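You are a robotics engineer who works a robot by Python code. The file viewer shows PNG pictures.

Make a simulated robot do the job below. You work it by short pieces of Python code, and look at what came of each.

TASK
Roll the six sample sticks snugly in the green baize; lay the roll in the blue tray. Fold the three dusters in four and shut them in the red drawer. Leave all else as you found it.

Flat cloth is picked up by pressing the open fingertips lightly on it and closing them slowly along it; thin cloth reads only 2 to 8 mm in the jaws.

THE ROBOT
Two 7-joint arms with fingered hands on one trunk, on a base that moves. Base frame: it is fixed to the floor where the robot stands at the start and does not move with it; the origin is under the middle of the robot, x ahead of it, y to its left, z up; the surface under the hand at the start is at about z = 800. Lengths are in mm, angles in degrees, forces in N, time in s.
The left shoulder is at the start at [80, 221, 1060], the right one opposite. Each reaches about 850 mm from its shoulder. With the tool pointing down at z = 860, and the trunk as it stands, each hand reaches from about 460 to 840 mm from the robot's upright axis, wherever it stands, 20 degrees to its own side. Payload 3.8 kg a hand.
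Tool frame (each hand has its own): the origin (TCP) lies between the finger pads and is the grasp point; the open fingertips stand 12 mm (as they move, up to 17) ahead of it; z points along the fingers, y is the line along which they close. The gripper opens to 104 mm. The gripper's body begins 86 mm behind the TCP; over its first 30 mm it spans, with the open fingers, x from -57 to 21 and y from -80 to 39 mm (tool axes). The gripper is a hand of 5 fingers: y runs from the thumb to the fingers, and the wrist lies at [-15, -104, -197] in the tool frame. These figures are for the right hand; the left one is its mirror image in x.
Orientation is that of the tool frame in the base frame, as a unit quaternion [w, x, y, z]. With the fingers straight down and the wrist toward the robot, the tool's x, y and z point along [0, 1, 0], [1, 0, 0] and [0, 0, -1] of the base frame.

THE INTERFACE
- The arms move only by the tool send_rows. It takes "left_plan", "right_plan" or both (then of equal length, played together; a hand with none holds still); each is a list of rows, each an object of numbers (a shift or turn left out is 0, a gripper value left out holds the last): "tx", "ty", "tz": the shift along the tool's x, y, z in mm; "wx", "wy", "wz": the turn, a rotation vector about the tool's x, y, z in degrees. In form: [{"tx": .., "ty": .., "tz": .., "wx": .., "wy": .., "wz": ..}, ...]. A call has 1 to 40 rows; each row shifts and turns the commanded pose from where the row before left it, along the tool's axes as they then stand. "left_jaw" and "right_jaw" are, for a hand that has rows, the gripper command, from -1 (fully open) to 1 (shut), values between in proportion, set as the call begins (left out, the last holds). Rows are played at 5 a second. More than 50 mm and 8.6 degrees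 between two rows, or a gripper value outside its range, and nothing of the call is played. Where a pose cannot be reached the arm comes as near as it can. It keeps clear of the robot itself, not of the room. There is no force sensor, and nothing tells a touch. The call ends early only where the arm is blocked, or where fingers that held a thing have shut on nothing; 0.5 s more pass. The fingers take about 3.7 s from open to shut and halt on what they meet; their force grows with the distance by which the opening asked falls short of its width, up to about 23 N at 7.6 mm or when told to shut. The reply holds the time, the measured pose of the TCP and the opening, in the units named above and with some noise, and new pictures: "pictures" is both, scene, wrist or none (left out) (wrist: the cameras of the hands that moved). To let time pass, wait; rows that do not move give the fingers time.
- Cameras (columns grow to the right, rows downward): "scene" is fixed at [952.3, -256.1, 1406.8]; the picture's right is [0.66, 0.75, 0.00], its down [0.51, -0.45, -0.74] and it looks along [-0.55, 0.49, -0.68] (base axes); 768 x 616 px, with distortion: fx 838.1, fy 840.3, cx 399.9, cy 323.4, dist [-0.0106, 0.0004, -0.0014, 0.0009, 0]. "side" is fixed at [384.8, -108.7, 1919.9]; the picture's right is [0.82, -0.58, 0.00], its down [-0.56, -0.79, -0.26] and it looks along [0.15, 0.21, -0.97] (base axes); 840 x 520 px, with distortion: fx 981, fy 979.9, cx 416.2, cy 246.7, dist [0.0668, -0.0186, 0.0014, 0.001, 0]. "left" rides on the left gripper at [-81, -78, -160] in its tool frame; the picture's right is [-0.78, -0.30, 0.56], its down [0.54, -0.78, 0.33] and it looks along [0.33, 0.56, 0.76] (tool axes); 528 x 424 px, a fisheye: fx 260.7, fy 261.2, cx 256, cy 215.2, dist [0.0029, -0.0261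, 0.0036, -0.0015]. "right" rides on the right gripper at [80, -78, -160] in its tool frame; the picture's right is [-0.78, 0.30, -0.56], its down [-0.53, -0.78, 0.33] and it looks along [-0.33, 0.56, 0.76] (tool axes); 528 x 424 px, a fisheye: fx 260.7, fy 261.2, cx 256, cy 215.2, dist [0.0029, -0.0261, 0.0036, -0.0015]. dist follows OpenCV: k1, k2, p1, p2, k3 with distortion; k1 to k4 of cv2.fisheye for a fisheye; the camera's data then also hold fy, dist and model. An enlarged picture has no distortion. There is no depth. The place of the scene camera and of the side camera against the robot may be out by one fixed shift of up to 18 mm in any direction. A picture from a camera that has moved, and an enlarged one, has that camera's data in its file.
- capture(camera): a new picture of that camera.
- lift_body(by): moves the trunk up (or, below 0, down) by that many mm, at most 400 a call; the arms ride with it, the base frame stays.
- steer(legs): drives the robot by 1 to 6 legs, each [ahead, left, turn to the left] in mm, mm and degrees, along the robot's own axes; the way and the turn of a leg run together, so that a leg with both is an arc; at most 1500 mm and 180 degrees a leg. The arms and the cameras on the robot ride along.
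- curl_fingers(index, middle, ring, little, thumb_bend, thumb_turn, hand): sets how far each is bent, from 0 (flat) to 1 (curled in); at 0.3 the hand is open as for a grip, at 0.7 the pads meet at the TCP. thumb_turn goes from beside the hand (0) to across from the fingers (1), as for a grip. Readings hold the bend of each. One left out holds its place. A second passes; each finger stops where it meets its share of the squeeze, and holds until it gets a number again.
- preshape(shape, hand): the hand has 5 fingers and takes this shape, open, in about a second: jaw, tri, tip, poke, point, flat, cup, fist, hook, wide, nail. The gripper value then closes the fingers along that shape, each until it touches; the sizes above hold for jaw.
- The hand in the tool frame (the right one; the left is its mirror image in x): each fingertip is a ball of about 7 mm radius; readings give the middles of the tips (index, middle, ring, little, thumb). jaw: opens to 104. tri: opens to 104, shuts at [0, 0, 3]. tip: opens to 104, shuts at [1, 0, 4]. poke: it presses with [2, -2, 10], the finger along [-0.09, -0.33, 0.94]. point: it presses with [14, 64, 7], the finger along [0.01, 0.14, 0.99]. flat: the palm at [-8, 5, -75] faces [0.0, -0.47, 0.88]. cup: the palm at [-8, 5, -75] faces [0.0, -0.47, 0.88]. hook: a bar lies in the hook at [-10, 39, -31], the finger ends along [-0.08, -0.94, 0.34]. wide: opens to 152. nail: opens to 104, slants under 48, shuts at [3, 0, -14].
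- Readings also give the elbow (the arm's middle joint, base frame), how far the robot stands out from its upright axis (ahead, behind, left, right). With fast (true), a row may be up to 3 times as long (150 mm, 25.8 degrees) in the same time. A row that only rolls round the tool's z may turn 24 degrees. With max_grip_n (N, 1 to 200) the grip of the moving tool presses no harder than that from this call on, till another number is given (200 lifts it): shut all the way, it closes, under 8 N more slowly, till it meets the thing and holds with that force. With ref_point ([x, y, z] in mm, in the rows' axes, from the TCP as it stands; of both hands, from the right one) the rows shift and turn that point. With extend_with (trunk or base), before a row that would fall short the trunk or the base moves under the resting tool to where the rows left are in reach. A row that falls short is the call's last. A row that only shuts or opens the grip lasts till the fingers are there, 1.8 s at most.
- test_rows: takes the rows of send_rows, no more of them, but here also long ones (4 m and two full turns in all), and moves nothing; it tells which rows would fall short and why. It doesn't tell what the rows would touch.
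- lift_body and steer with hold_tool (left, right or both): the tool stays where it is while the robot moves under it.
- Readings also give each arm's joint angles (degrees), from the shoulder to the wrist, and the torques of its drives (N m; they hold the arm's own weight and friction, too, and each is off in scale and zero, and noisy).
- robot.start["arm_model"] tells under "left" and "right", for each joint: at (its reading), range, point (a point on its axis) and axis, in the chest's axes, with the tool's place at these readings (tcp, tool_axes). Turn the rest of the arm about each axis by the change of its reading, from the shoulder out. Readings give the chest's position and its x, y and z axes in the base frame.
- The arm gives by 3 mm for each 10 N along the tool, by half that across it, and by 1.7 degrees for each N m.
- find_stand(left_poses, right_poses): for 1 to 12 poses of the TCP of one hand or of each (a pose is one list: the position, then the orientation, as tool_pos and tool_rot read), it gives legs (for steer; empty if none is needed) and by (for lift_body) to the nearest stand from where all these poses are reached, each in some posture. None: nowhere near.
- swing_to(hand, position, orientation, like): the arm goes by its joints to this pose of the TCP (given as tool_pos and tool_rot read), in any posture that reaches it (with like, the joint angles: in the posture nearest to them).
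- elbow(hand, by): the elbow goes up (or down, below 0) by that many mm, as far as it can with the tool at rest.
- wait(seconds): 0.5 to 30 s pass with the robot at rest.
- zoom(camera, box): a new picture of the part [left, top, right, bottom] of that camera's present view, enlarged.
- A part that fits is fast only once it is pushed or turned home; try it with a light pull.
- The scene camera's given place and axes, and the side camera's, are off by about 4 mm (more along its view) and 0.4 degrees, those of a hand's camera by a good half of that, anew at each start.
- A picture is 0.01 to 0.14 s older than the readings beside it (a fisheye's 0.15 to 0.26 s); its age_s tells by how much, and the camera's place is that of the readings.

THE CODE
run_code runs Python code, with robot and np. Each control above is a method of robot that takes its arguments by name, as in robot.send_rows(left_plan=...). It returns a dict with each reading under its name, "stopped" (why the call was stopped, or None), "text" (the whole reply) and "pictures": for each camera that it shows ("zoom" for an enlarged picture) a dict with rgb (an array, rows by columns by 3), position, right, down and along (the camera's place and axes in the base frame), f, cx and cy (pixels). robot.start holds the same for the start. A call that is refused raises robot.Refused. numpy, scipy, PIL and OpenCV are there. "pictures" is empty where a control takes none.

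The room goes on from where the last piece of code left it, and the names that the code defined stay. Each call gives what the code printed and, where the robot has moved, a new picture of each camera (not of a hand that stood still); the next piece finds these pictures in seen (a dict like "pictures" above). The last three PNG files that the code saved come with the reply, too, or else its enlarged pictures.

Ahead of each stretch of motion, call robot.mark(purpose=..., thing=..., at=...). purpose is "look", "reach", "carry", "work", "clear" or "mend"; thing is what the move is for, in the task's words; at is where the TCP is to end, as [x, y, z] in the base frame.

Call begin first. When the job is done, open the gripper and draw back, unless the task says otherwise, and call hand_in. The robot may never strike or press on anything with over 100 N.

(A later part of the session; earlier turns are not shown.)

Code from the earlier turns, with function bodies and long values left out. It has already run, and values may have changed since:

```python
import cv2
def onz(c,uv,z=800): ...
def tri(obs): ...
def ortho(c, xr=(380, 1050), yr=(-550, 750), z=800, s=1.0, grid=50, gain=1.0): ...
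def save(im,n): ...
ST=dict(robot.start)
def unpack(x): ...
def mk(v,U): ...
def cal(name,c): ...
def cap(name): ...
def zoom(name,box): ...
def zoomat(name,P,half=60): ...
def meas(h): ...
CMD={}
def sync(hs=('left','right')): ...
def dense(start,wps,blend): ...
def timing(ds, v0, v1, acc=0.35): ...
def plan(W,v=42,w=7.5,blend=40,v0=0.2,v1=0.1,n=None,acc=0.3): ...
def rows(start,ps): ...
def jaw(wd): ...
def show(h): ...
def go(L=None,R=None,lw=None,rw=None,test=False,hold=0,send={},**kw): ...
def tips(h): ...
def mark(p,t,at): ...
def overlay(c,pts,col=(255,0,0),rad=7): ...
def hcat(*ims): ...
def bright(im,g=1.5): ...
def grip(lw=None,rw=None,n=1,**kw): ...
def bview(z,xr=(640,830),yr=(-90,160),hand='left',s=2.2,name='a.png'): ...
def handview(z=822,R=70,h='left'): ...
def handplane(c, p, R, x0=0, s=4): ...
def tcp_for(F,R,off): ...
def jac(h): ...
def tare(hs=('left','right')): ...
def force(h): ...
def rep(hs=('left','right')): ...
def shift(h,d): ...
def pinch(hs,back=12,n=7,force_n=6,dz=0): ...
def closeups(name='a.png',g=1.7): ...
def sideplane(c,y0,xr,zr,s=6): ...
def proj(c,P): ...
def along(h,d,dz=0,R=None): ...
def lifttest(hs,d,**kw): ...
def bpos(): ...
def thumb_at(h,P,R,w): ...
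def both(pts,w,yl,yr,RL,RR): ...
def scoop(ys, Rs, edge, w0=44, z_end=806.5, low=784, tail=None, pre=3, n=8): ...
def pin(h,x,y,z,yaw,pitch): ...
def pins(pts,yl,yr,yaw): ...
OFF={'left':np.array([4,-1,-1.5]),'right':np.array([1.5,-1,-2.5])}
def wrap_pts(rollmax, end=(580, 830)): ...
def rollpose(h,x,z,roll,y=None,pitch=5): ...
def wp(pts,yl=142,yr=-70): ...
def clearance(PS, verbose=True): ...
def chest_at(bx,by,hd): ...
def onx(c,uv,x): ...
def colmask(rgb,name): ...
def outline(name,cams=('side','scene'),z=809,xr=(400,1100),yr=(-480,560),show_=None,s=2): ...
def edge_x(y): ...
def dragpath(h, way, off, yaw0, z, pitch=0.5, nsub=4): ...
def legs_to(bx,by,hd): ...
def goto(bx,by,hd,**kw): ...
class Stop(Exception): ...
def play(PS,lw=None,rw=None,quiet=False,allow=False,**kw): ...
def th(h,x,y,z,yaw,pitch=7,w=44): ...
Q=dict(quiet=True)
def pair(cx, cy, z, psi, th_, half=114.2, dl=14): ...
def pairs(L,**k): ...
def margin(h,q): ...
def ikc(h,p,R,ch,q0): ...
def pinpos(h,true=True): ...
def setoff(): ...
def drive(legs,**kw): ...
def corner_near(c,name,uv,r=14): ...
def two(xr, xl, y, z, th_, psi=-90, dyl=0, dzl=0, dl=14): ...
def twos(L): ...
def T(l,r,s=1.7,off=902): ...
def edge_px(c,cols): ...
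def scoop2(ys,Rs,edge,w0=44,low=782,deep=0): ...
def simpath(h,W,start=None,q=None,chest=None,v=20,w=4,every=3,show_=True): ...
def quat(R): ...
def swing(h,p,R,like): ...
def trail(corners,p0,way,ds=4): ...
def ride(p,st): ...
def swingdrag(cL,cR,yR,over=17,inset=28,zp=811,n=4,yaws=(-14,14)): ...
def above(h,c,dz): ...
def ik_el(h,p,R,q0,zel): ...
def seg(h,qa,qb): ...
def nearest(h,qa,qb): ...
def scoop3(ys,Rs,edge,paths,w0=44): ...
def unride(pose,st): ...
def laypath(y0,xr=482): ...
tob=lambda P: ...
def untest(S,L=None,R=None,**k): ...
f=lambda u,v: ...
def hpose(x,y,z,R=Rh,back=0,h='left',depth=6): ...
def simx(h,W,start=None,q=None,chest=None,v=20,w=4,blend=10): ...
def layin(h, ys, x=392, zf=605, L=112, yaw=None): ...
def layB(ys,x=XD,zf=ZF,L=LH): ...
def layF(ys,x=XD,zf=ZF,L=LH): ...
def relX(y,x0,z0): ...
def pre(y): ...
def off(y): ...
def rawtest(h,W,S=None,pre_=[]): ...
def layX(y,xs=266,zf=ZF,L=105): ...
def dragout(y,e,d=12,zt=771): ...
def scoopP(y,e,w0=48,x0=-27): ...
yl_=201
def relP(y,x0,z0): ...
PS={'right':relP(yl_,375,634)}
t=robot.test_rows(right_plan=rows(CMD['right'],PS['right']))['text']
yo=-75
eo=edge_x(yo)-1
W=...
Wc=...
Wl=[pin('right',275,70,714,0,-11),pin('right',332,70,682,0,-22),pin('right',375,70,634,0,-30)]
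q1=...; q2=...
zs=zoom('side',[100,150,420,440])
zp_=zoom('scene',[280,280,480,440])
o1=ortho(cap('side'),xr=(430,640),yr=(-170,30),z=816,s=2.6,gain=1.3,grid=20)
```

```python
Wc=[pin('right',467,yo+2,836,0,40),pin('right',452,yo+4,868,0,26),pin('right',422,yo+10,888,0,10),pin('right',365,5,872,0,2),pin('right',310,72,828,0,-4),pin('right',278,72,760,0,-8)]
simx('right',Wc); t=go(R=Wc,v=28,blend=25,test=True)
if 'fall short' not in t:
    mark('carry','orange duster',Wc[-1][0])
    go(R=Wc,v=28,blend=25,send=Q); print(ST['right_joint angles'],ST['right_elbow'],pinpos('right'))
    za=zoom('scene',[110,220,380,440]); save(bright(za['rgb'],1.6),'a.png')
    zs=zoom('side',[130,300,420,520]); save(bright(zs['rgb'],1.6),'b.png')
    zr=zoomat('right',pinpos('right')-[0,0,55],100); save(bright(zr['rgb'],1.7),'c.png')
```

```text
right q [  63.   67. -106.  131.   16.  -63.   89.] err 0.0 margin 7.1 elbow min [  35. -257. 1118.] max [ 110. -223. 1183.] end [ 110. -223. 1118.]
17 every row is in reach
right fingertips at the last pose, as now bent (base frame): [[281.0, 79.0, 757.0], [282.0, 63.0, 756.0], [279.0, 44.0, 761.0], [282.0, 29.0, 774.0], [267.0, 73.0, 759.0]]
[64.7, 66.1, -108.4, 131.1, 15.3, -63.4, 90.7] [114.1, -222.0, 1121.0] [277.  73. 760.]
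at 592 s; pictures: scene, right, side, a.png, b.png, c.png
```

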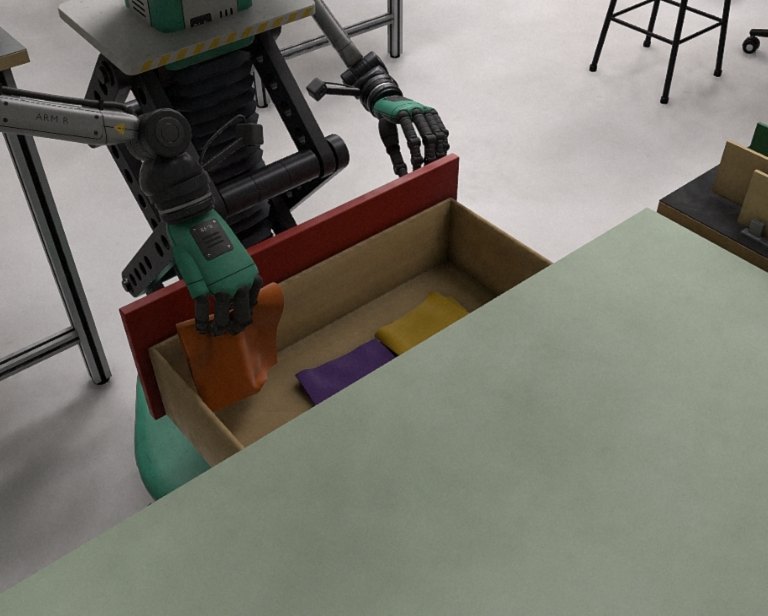

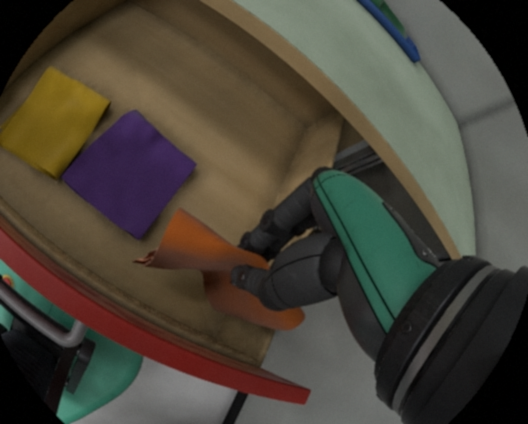

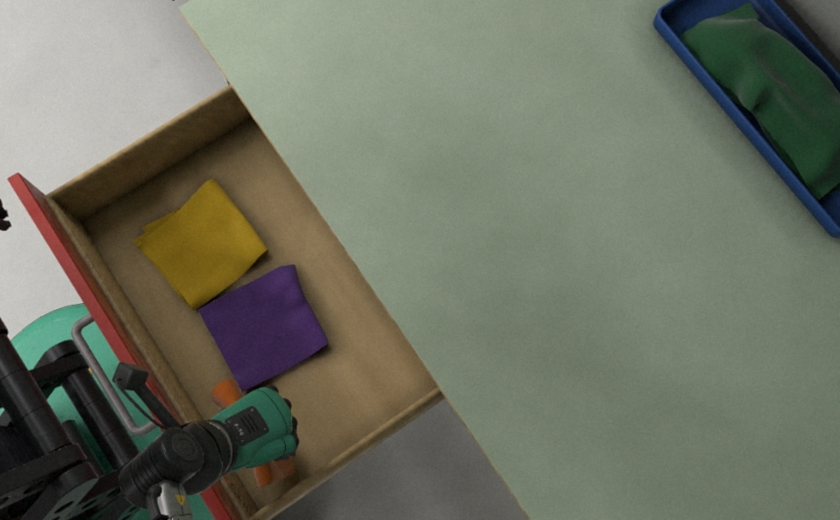

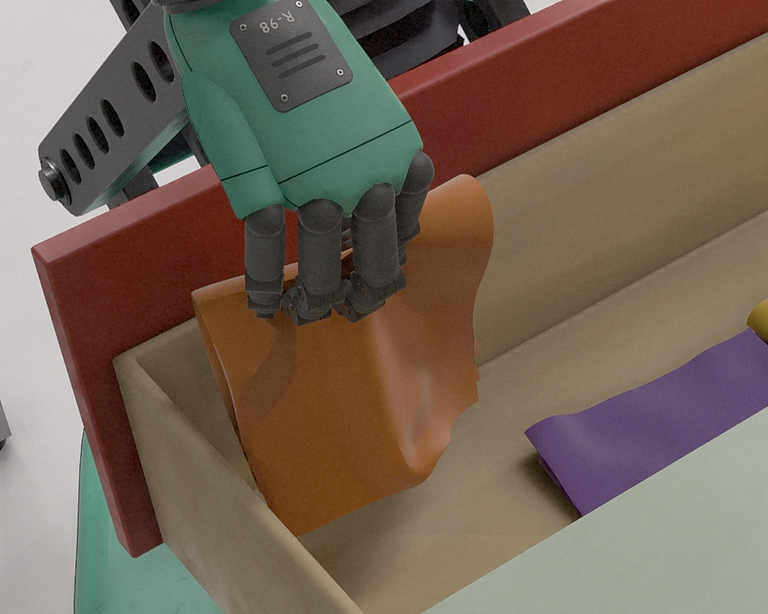

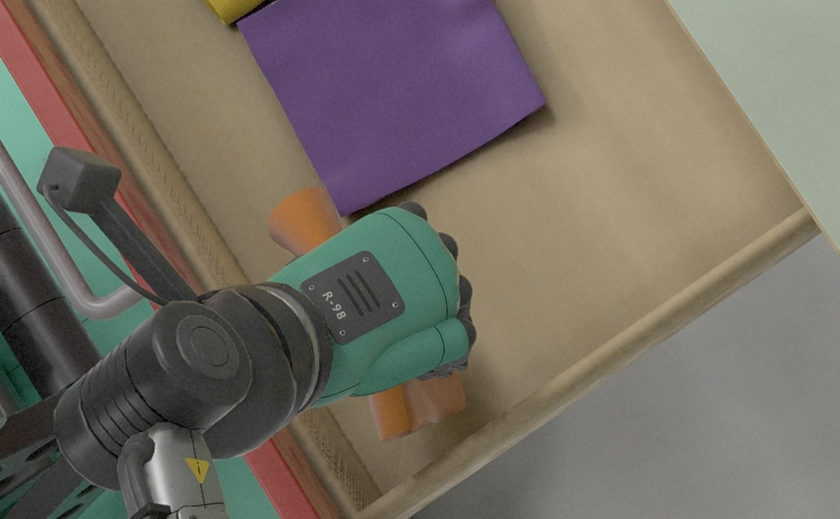

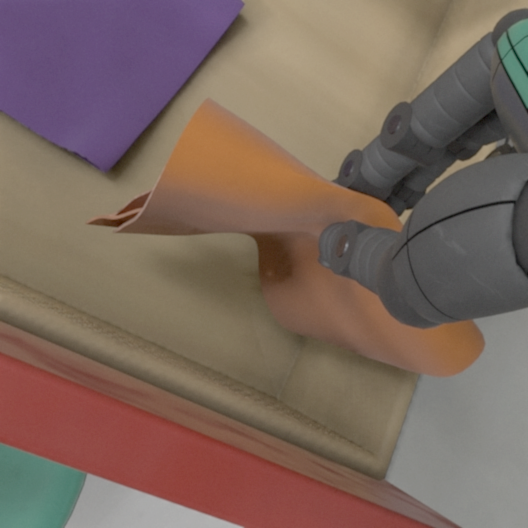

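```python
np.set_printoptions(precision=1,suppress=True)
print('top right',tri([(za,(194,293)),(zs,(383,440))]))
for z in (640,650,660): print(z,'right bottom',onz(zs,(464,408),z),'left bottom',onz(zr,(87,224),z),onz(za,(478,400),z),'mid',onz(za,(420,484),z))
print('left bottom',tri([(za,(479,378)),(zr,(87,224))]))
```

```text
top right (array([245. ,  12.4, 766.9]), [1.5, 1.5])
640 right bottom [275.2  13.7 640. ] left bottom [246.8 141.6 640. ] [260.6 129.8 640. ] mid [287.2  79.3 640. ]
650 right bottom [276.   12.7 650. ] left bottom [246. 142. 650.] [269.4 124.7 650. ] mid [295.7  74.9 650. ]
660 right bottom [276.7  11.7 660. ] left bottom [245.2 142.5 660. ] [278.2 119.7 660. ] mid [304.1  70.5 660. ]
left bottom (array([246.7, 140.8, 637. ]), [0.8, 0.8])
at 592 s; pictures: none, as the robot has not moved
```

```python
np.set_printoptions(precision=0,suppress=True)
yl_=66
W=[pin('right',263,yl_,727,0,-11),pin('right',292,yl_,717,0,-16),pin('right',324,yl_,695,0,-22),pin('right',353,yl_,664,0,-27),pin('right',376,yl_,634,0,-30)]
simx('right',W+relP(yl_,376,634)); t=go(R=W+relP(yl_,376,634),v=20,blend=12,test=True)
if 'fall short' not in t:
    mark('carry','orange duster',W[-1][0])
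    go(R=W[:1],v=16,send=Q); go(R=W[1:],v=17,blend=15,send=Q); print(ST['right_joint angles'],ST['right_elbow'],pinpos('right'))
    zs=zoom('side',[170,290,450,520]); zr=zoomat('right',pinpos('right')-[45,0,20],110); save(bright(zr['rgb'],1.7),'c.png')
    save(hcat(ortho(zr,xr=(200,440),yr=(-40,200),z=608,s=2.8,gain=1.7,grid=20),ortho(zs,xr=(200,440),yr=(-40,200),z=610,s=2.8,gain=1.7,grid=20)),'a.png')
```

```text
right q [  66.   52. -102.  103.   29.  -51.   79.] err 0.0 margin 13.9 elbow min [ 113. -222. 1067.] max [ 206. -118. 1120.] end [ 167. -180. 1100.]
18 every row is in reach
right fingertips at the last pose, as now bent (base frame): [[408.0, 73.0, 716.0], [408.0, 57.0, 714.0], [405.0, 38.0, 720.0], [408.0, 23.0, 732.0], [394.0, 67.0, 719.0]]
[63.8, 38.2, -105.6, 77.2, 62.0, -47.8, 54.5] [200.9, -123.9, 1068.0] [375.  66. 634.]
at 596 s; pictures: scene, right, side, c.png, a.png
```

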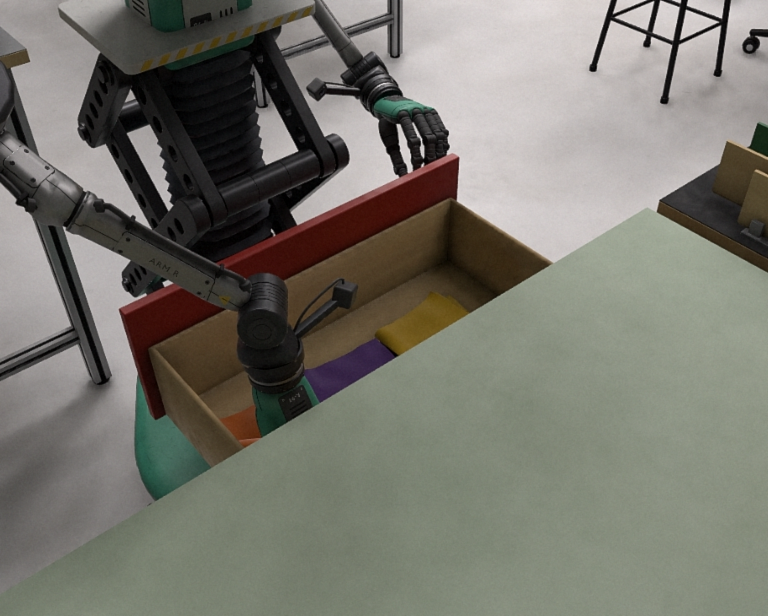

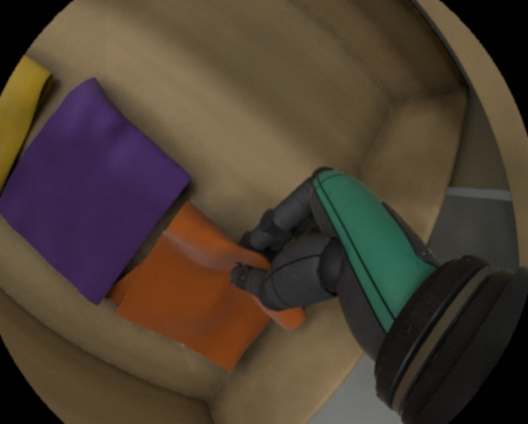

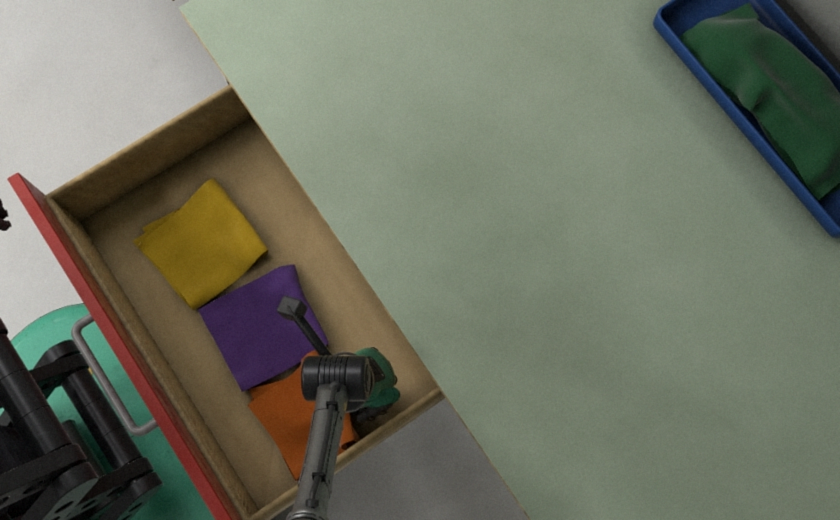

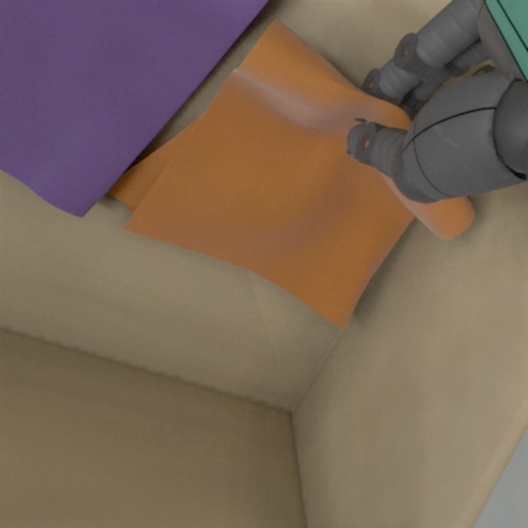

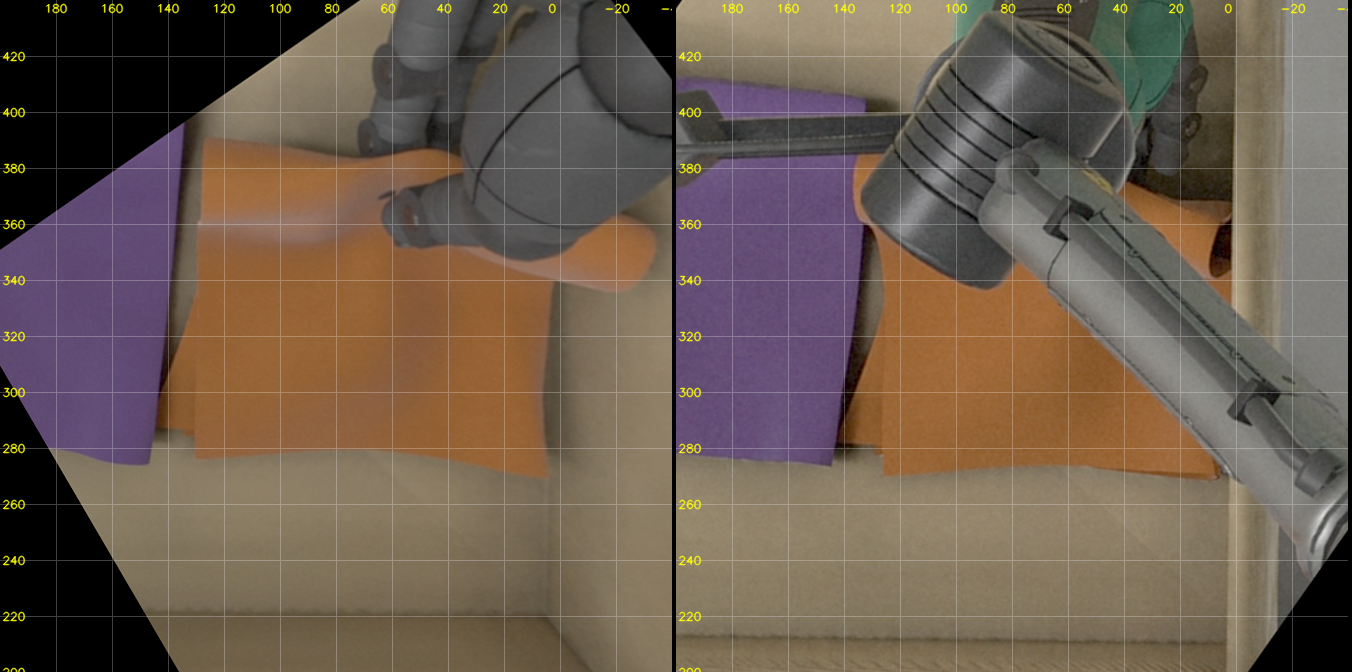

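```python
PS={'right':[pin('right',376+dx,yl_+dy,634+dz,0,p) for dx,dy,dz,p in [(3,3,0,-30),(9,4,1,-30),(20,4,2,-28),(31,4,5,-25),(35,4,14,-22),(33,4,45,-15),(26,4,85,-8)]]}
t=robot.test_rows(right_plan=rows(CMD['right'],PS['right']))['text']; print(t[:30])
if 'fall short' not in t:
    mark('clear','orange duster',PS['right'][-1][0])
    play(PS,None,40,quiet=True); print(ST['right_joint angles'],ST['right_width'])
    zs=zoom('side',[170,290,450,520]); zr=zoomat('right',(335,75,610),100); save(bright(zr['rgb'],1.7),'c.png')
    save(hcat(ortho(zr,xr=(200,440),yr=(-40,200),z=608,s=2.8,gain=1.7,grid=20),ortho(zs,xr=(200,440),yr=(-40,200),z=610,s=2.8,gain=1.7,grid=20)),'a.png')
    zr2=zoomat('right',(335,260,610),70); save(bright(zr2['rgb'],1.9),'b.png')
```

```text
every row is in reach
right fi
[69.1, 51.7, -105.9, 104.0, 28.7, -51.2, 81.5] 39.7
at 598 s; pictures: scene, right, side, c.png, a.png, b.png
```

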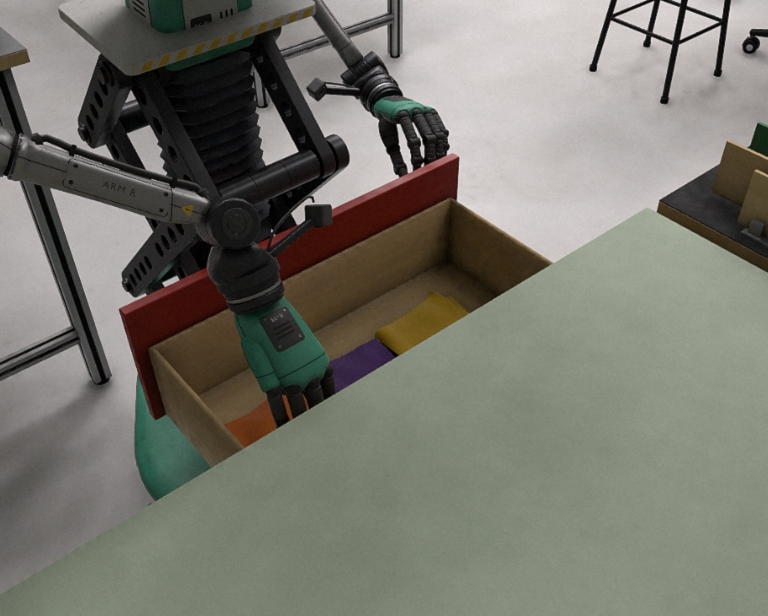

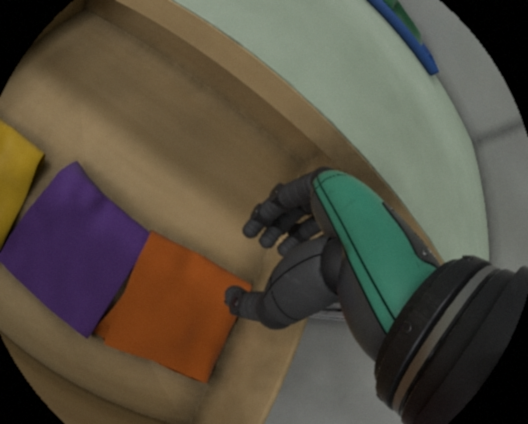

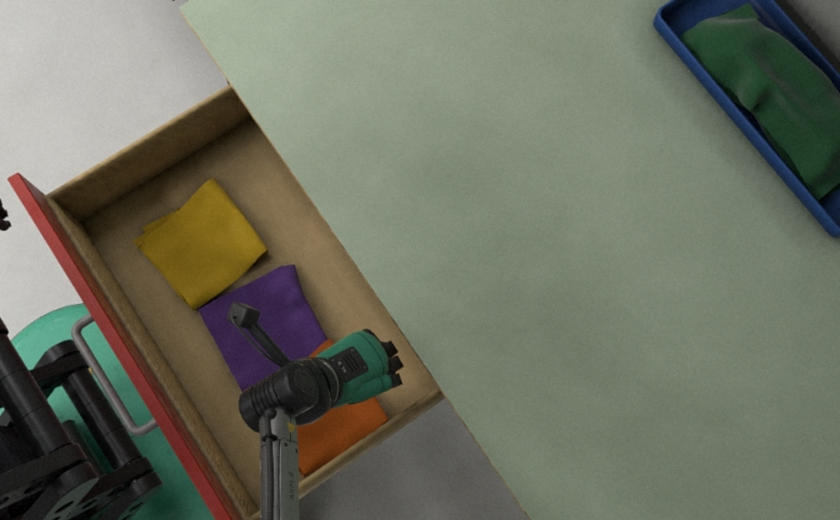

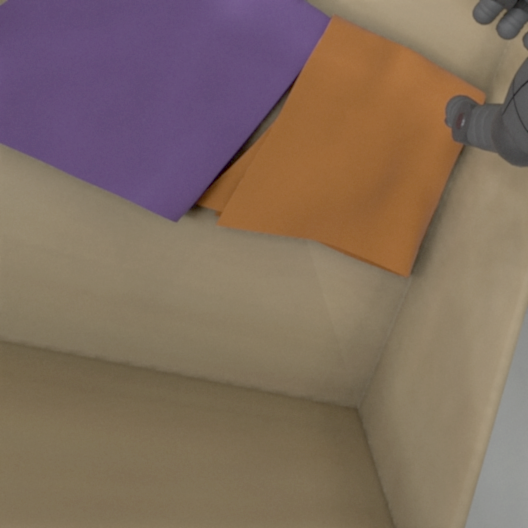

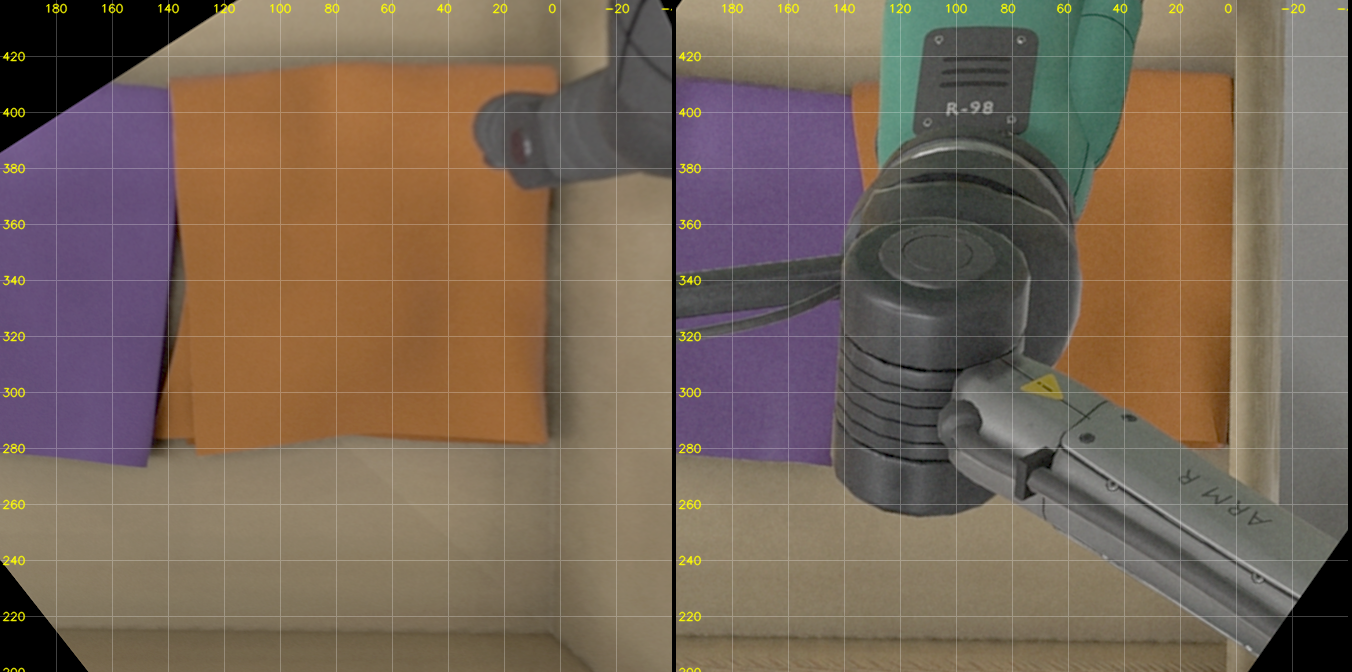

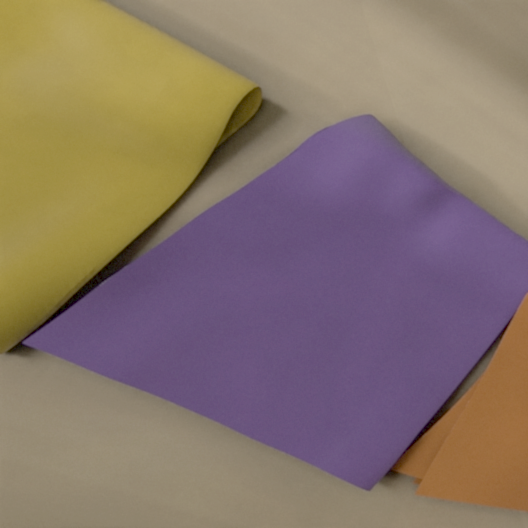

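```python
RL=CMD['left'][1]; lead=(tips('left')[:4,0].max()+7)-meas('left')[0][0]; print('lead',lead,tips('left'))
cs=cap('side'); zf_=zoom('side',[0,150,120,260]); save(bright(zf_['rgb'],1.3),'d.png')
xface=194.0
A=(np.array([xface+OFF['left'][0]-lead-3,461,700.]),RL)
WR=[pin('right',392,55,800,0,2),pin('right',395,20,865,5,12)]
Bf=(np.array([491+OFF['left'][0]-lead-12,455,700.]),RL)
simx('right',WR); simx('left',[A,Bf]); t=go(L=[A,Bf],R=WR,test=True)
if 'fall short' not in t:
    mark('reach','red drawer',A[0])
    go(L=[A],R=WR,v=32,send=Q); print(ST['left_joint angles'],ST['right_joint angles'],ST['right_elbow'])
    zs=zoom('side',[0,130,520,520]); save(ortho(zs,xr=(160,480),yr=(-30,500),z=612,s=2.2,gain=1.7,grid=20),'a.png')
    save(bright(zoomat('left',meas('left')[0],70)['rgb'],1.6),'b.png')
    save(bright(zoom('scene',[190,270,480,470])['rgb'],1.8),'c.png')
```

```text
lead 31.689690736078916 [[155. 470. 734.]
 [160. 486. 732.]
 [162. 504. 731.]
 [157. 521. 737.]
 [121. 477. 699.]]
right q [  75.   79. -103.  131.   11.  -48.   82.] err 0.0 margin 12.5 elbow min [  70. -248. 1107.] max [ 170. -182. 1167.] end [  70. -248. 1167.]
left q [  -8.    8.   -0.   80.  142.  -22. -128.] err 0.0 margin 10.1 elbow min [-249.  469.  912.] max [ -43.  516. 1034.] end [-43. 516. 912.]
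12 every row is in reach
left fingertips at the last pose, as now bent (base frame): [[470.0, 449.0, 714.0], [474.0, 465.0, 712.0], [476.0, 482.0, 711.0], [471.0, 499.0, 718.0], [436.0, 456.0, 679.0]]
right fingertips at the last pose, as now bent (base frame): [[422.0, 28.0, 868.0], [424.0, 11.0, 868.0], [424.0, -6.0, 872.0], [426.0, -20.0, 885.0], [369.0, 18.0, 858.0]]
[-51.5, -1.4, 10.7, 98.8, 149.5, -47.7, -141.9] [72.6, 79.3, -100.3, 131.7, 11.2, -49.1, 81.9] [69.0, -248.1, 1165.0]
at 600 s; pictures: scene, right, left, side, a.png, b.png, c.png
```

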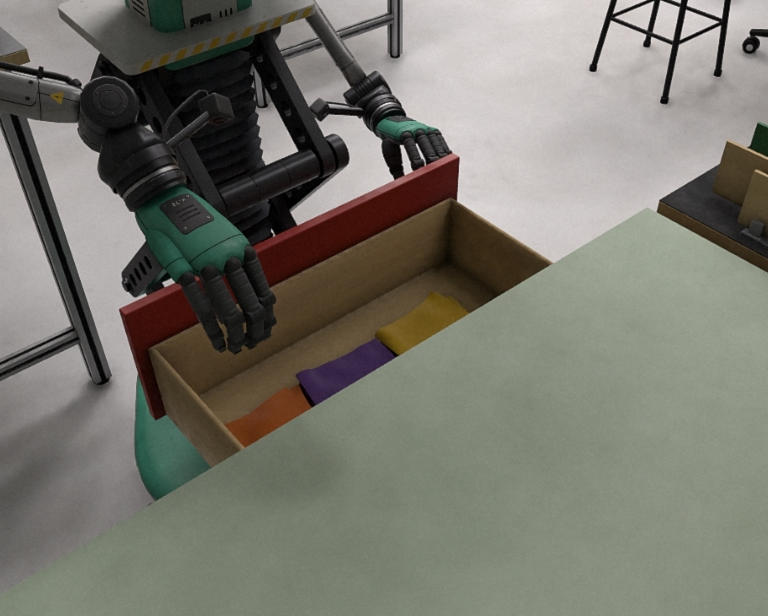

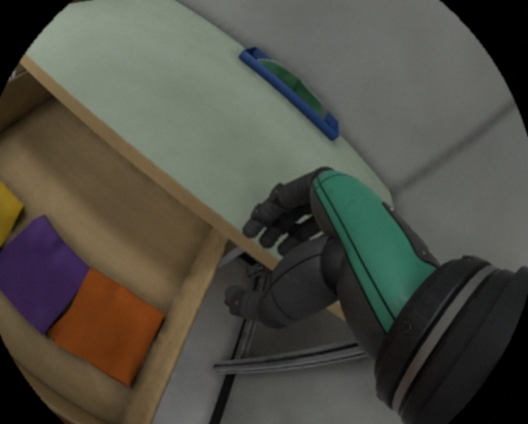

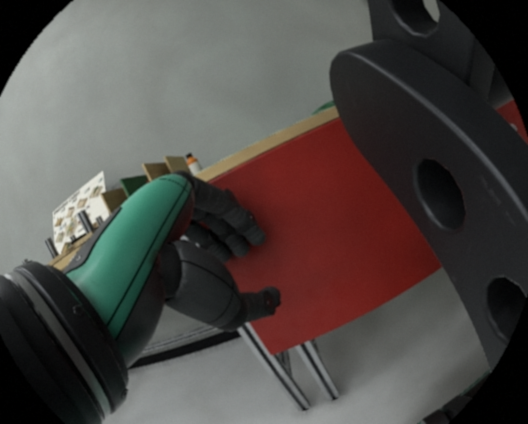

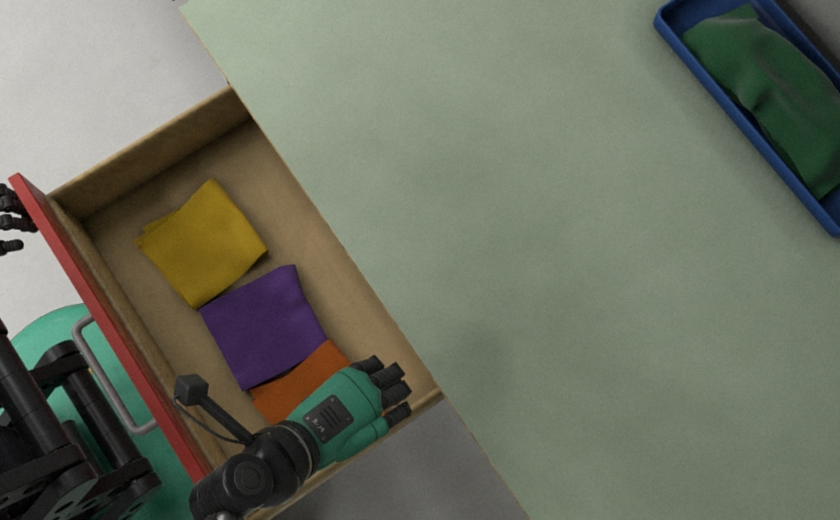

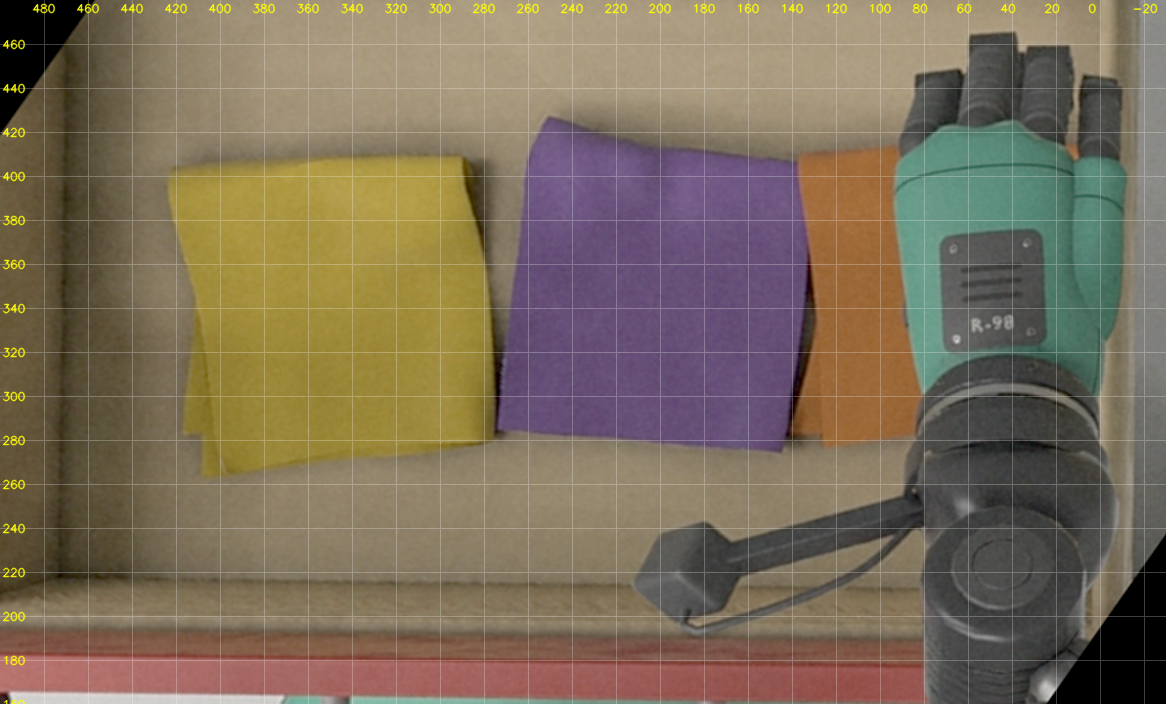

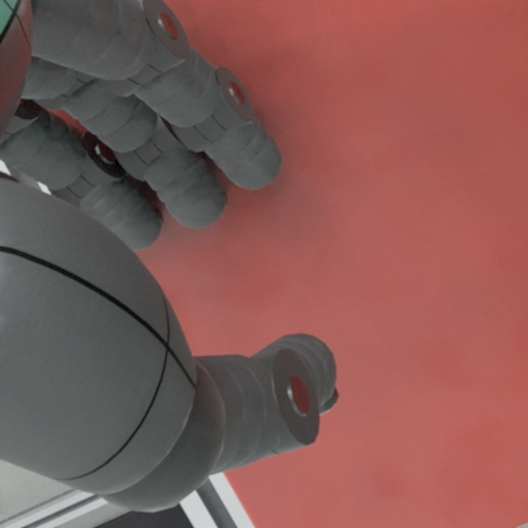

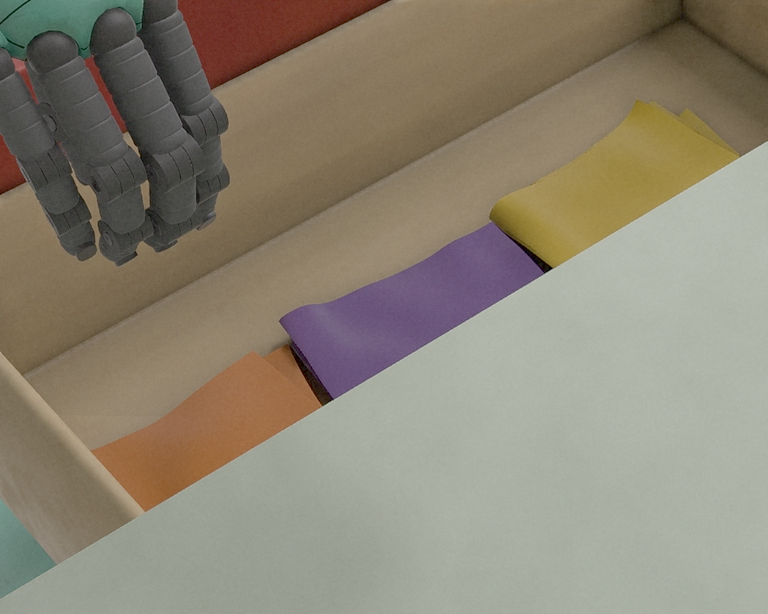

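```python
mark('work','red drawer',Bf[0]+[12,0,0])
go(L=[Bf],v=24,send=Q,acc=0.2)
tare()
def handle_x():
    z_=zoom('side',[250,170,400,310]); return z_
z1=handle_x(); im=bright(z1['rgb'],1.3).copy()
for p in ((478,470),(243,122)): cv2.drawMarker(im,p,(0,255,0),0,24,1)
save(im,'a.png'); save(bright(zoomat('left',meas('left')[0],90)['rgb'],1.6),'b.png')
print(meas('left')[0],CMD['left'][0],ST['left_width'],ST['left_bend'])
```

```text
[451. 456. 700.] [451. 455. 700.] 32.2 [0.57, 0.56, 0.57, 0.57, 0.57, 1.0]
at 604 s; pictures: scene, left, side, a.png, b.png
```

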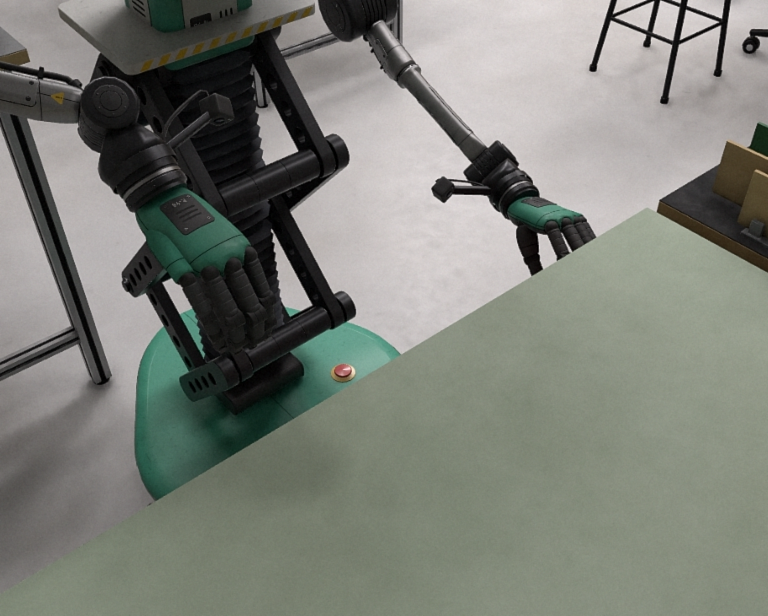

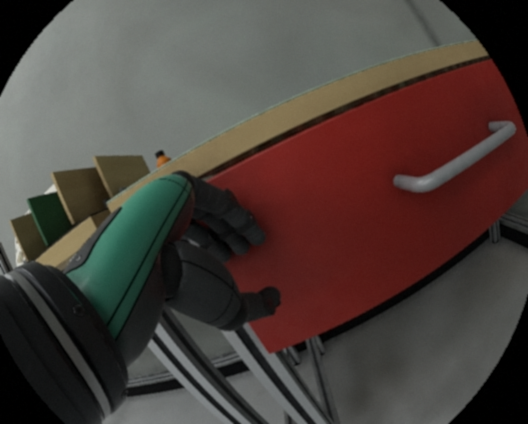

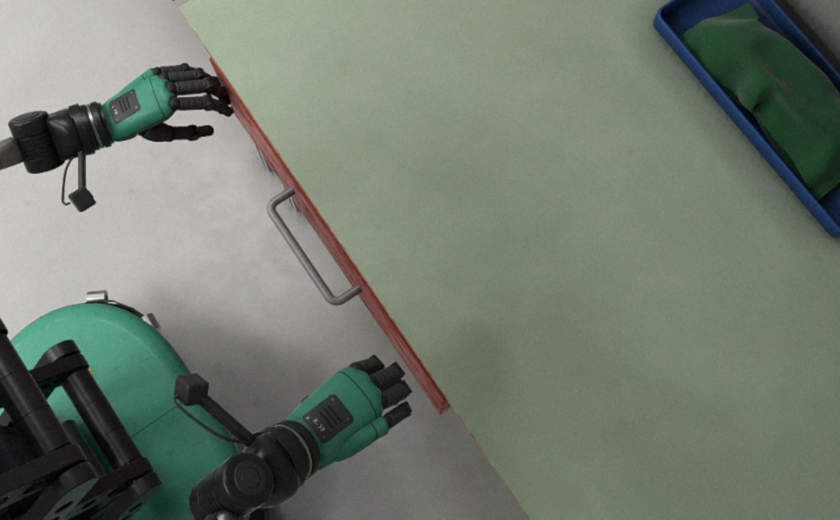

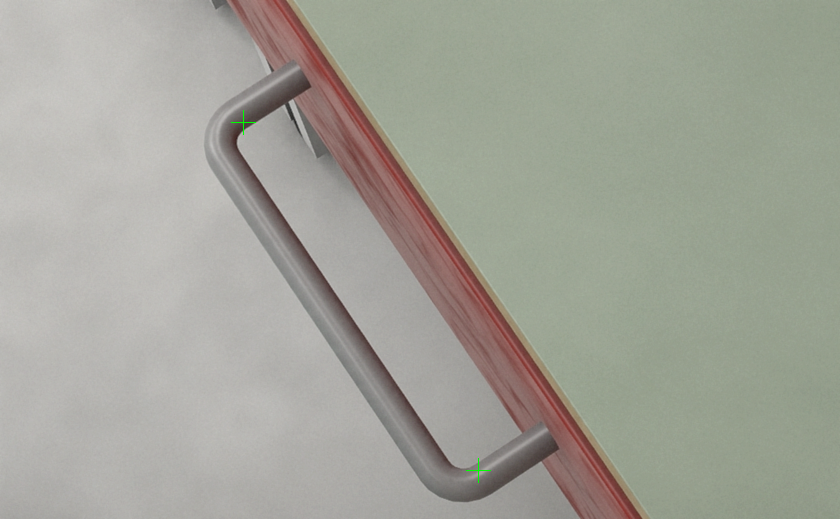

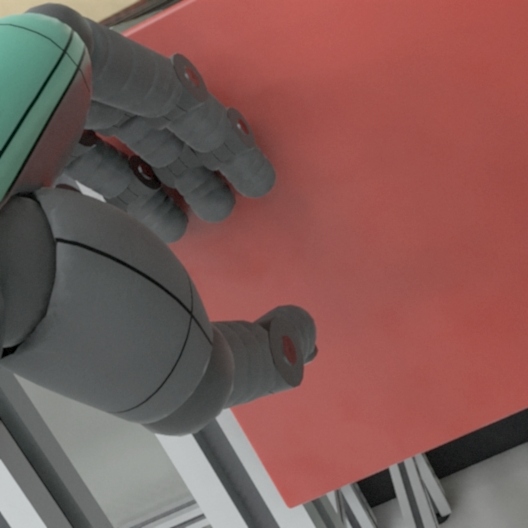

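```python
go(L=[(Bf[0]+[12.5,-0.2,0],RL)],v=5,send=Q)
print(meas('left')[0]-CMD['left'][0],force('left'),ST['left_width'])
z1=handle_x(); im=bright(z1['rgb'],1.3).copy()
for p in ((478,470),(243,122)): cv2.drawMarker(im,p,(0,255,0),0,24,1)
save(im,'a.png')
```

```text
[-3.  1. -0.] (array([-3., -0.,  1.]), 0.0) 32.5
at 605 s; pictures: scene, left, side, a.png
```

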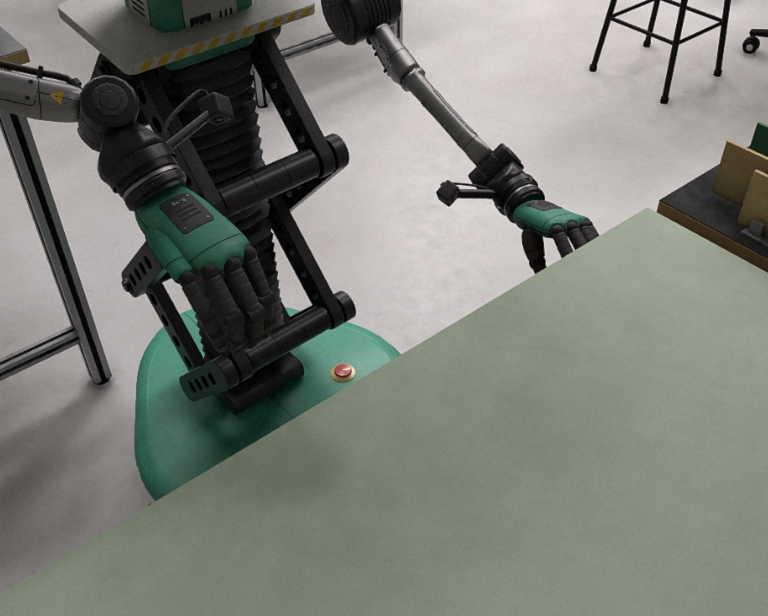

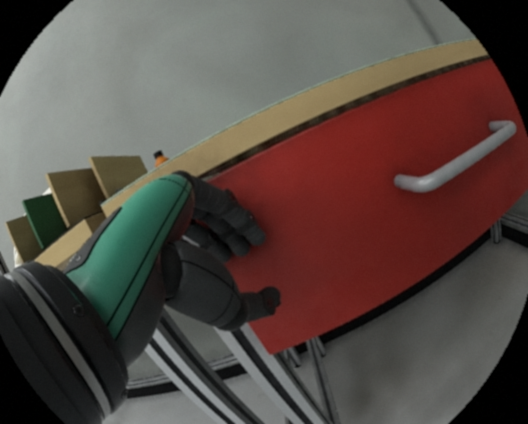

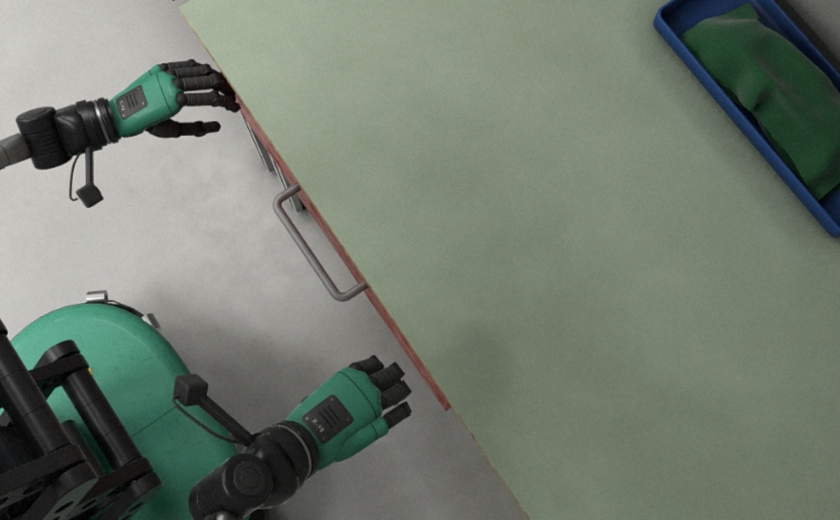

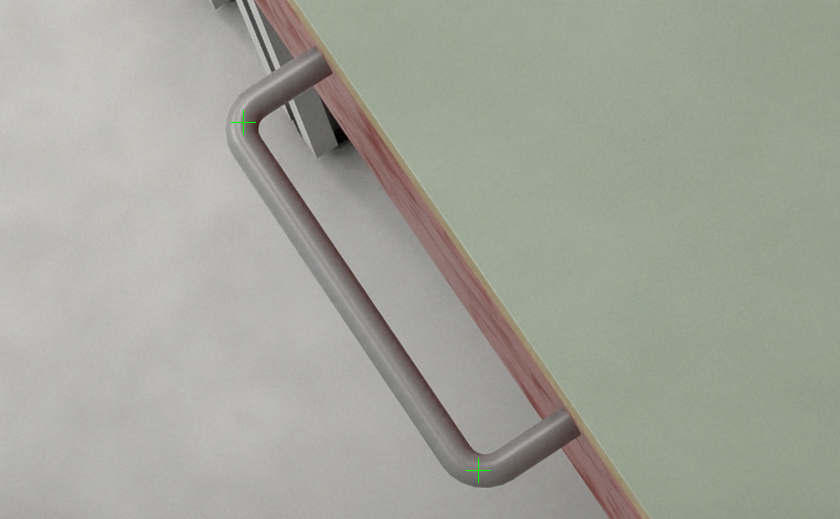

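```python
E=(CMD['left'][0]+[-130,12,25],RL)
simx('left',[E]); t=go(L=[E],test=True)
if 'fall short' not in t:
    mark('clear','red drawer',E[0])
    go(L=[E],R=[CMD['right']],lw=104,rw=104,v=20,hold=4,send=Q)
    print(ST['left_width'],ST['right_width'],CMD['left'][0],CMD['right'][0])
    z1=handle_x(); im=bright(z1['rgb'],1.3).copy()
    for p in ((478,470),(243,122)): cv2.drawMarker(im,p,(0,255,0),0,24,1)
    save(im,'a.png')
    save(bright(zoom('side',[620,0,840,240])['rgb'],1.6),'b.png')
    save(bright(zoomat('right',(1020,30,830),55)['rgb'],1.6),'c.png')
```

```text
left q [ -31.    8.    4.  100.  146.  -25. -130.] err 0.0 margin 18.2 elbow min [-153.  519.  913.] max [-37. 523. 950.] end [-153.  520.  950.]
6 every row is in reach
left fingertips at the last pose, as now bent (base frame): [[352.0, 460.0, 739.0], [354.0, 477.0, 736.0], [357.0, 494.0, 737.0], [353.0, 511.0, 743.0], [318.0, 468.0, 704.0]]
96.3 96.9 [334. 467. 725.] [396.  19. 866.]
at 609 s; pictures: scene, right, left, side, a.png, b.png, c.png
```

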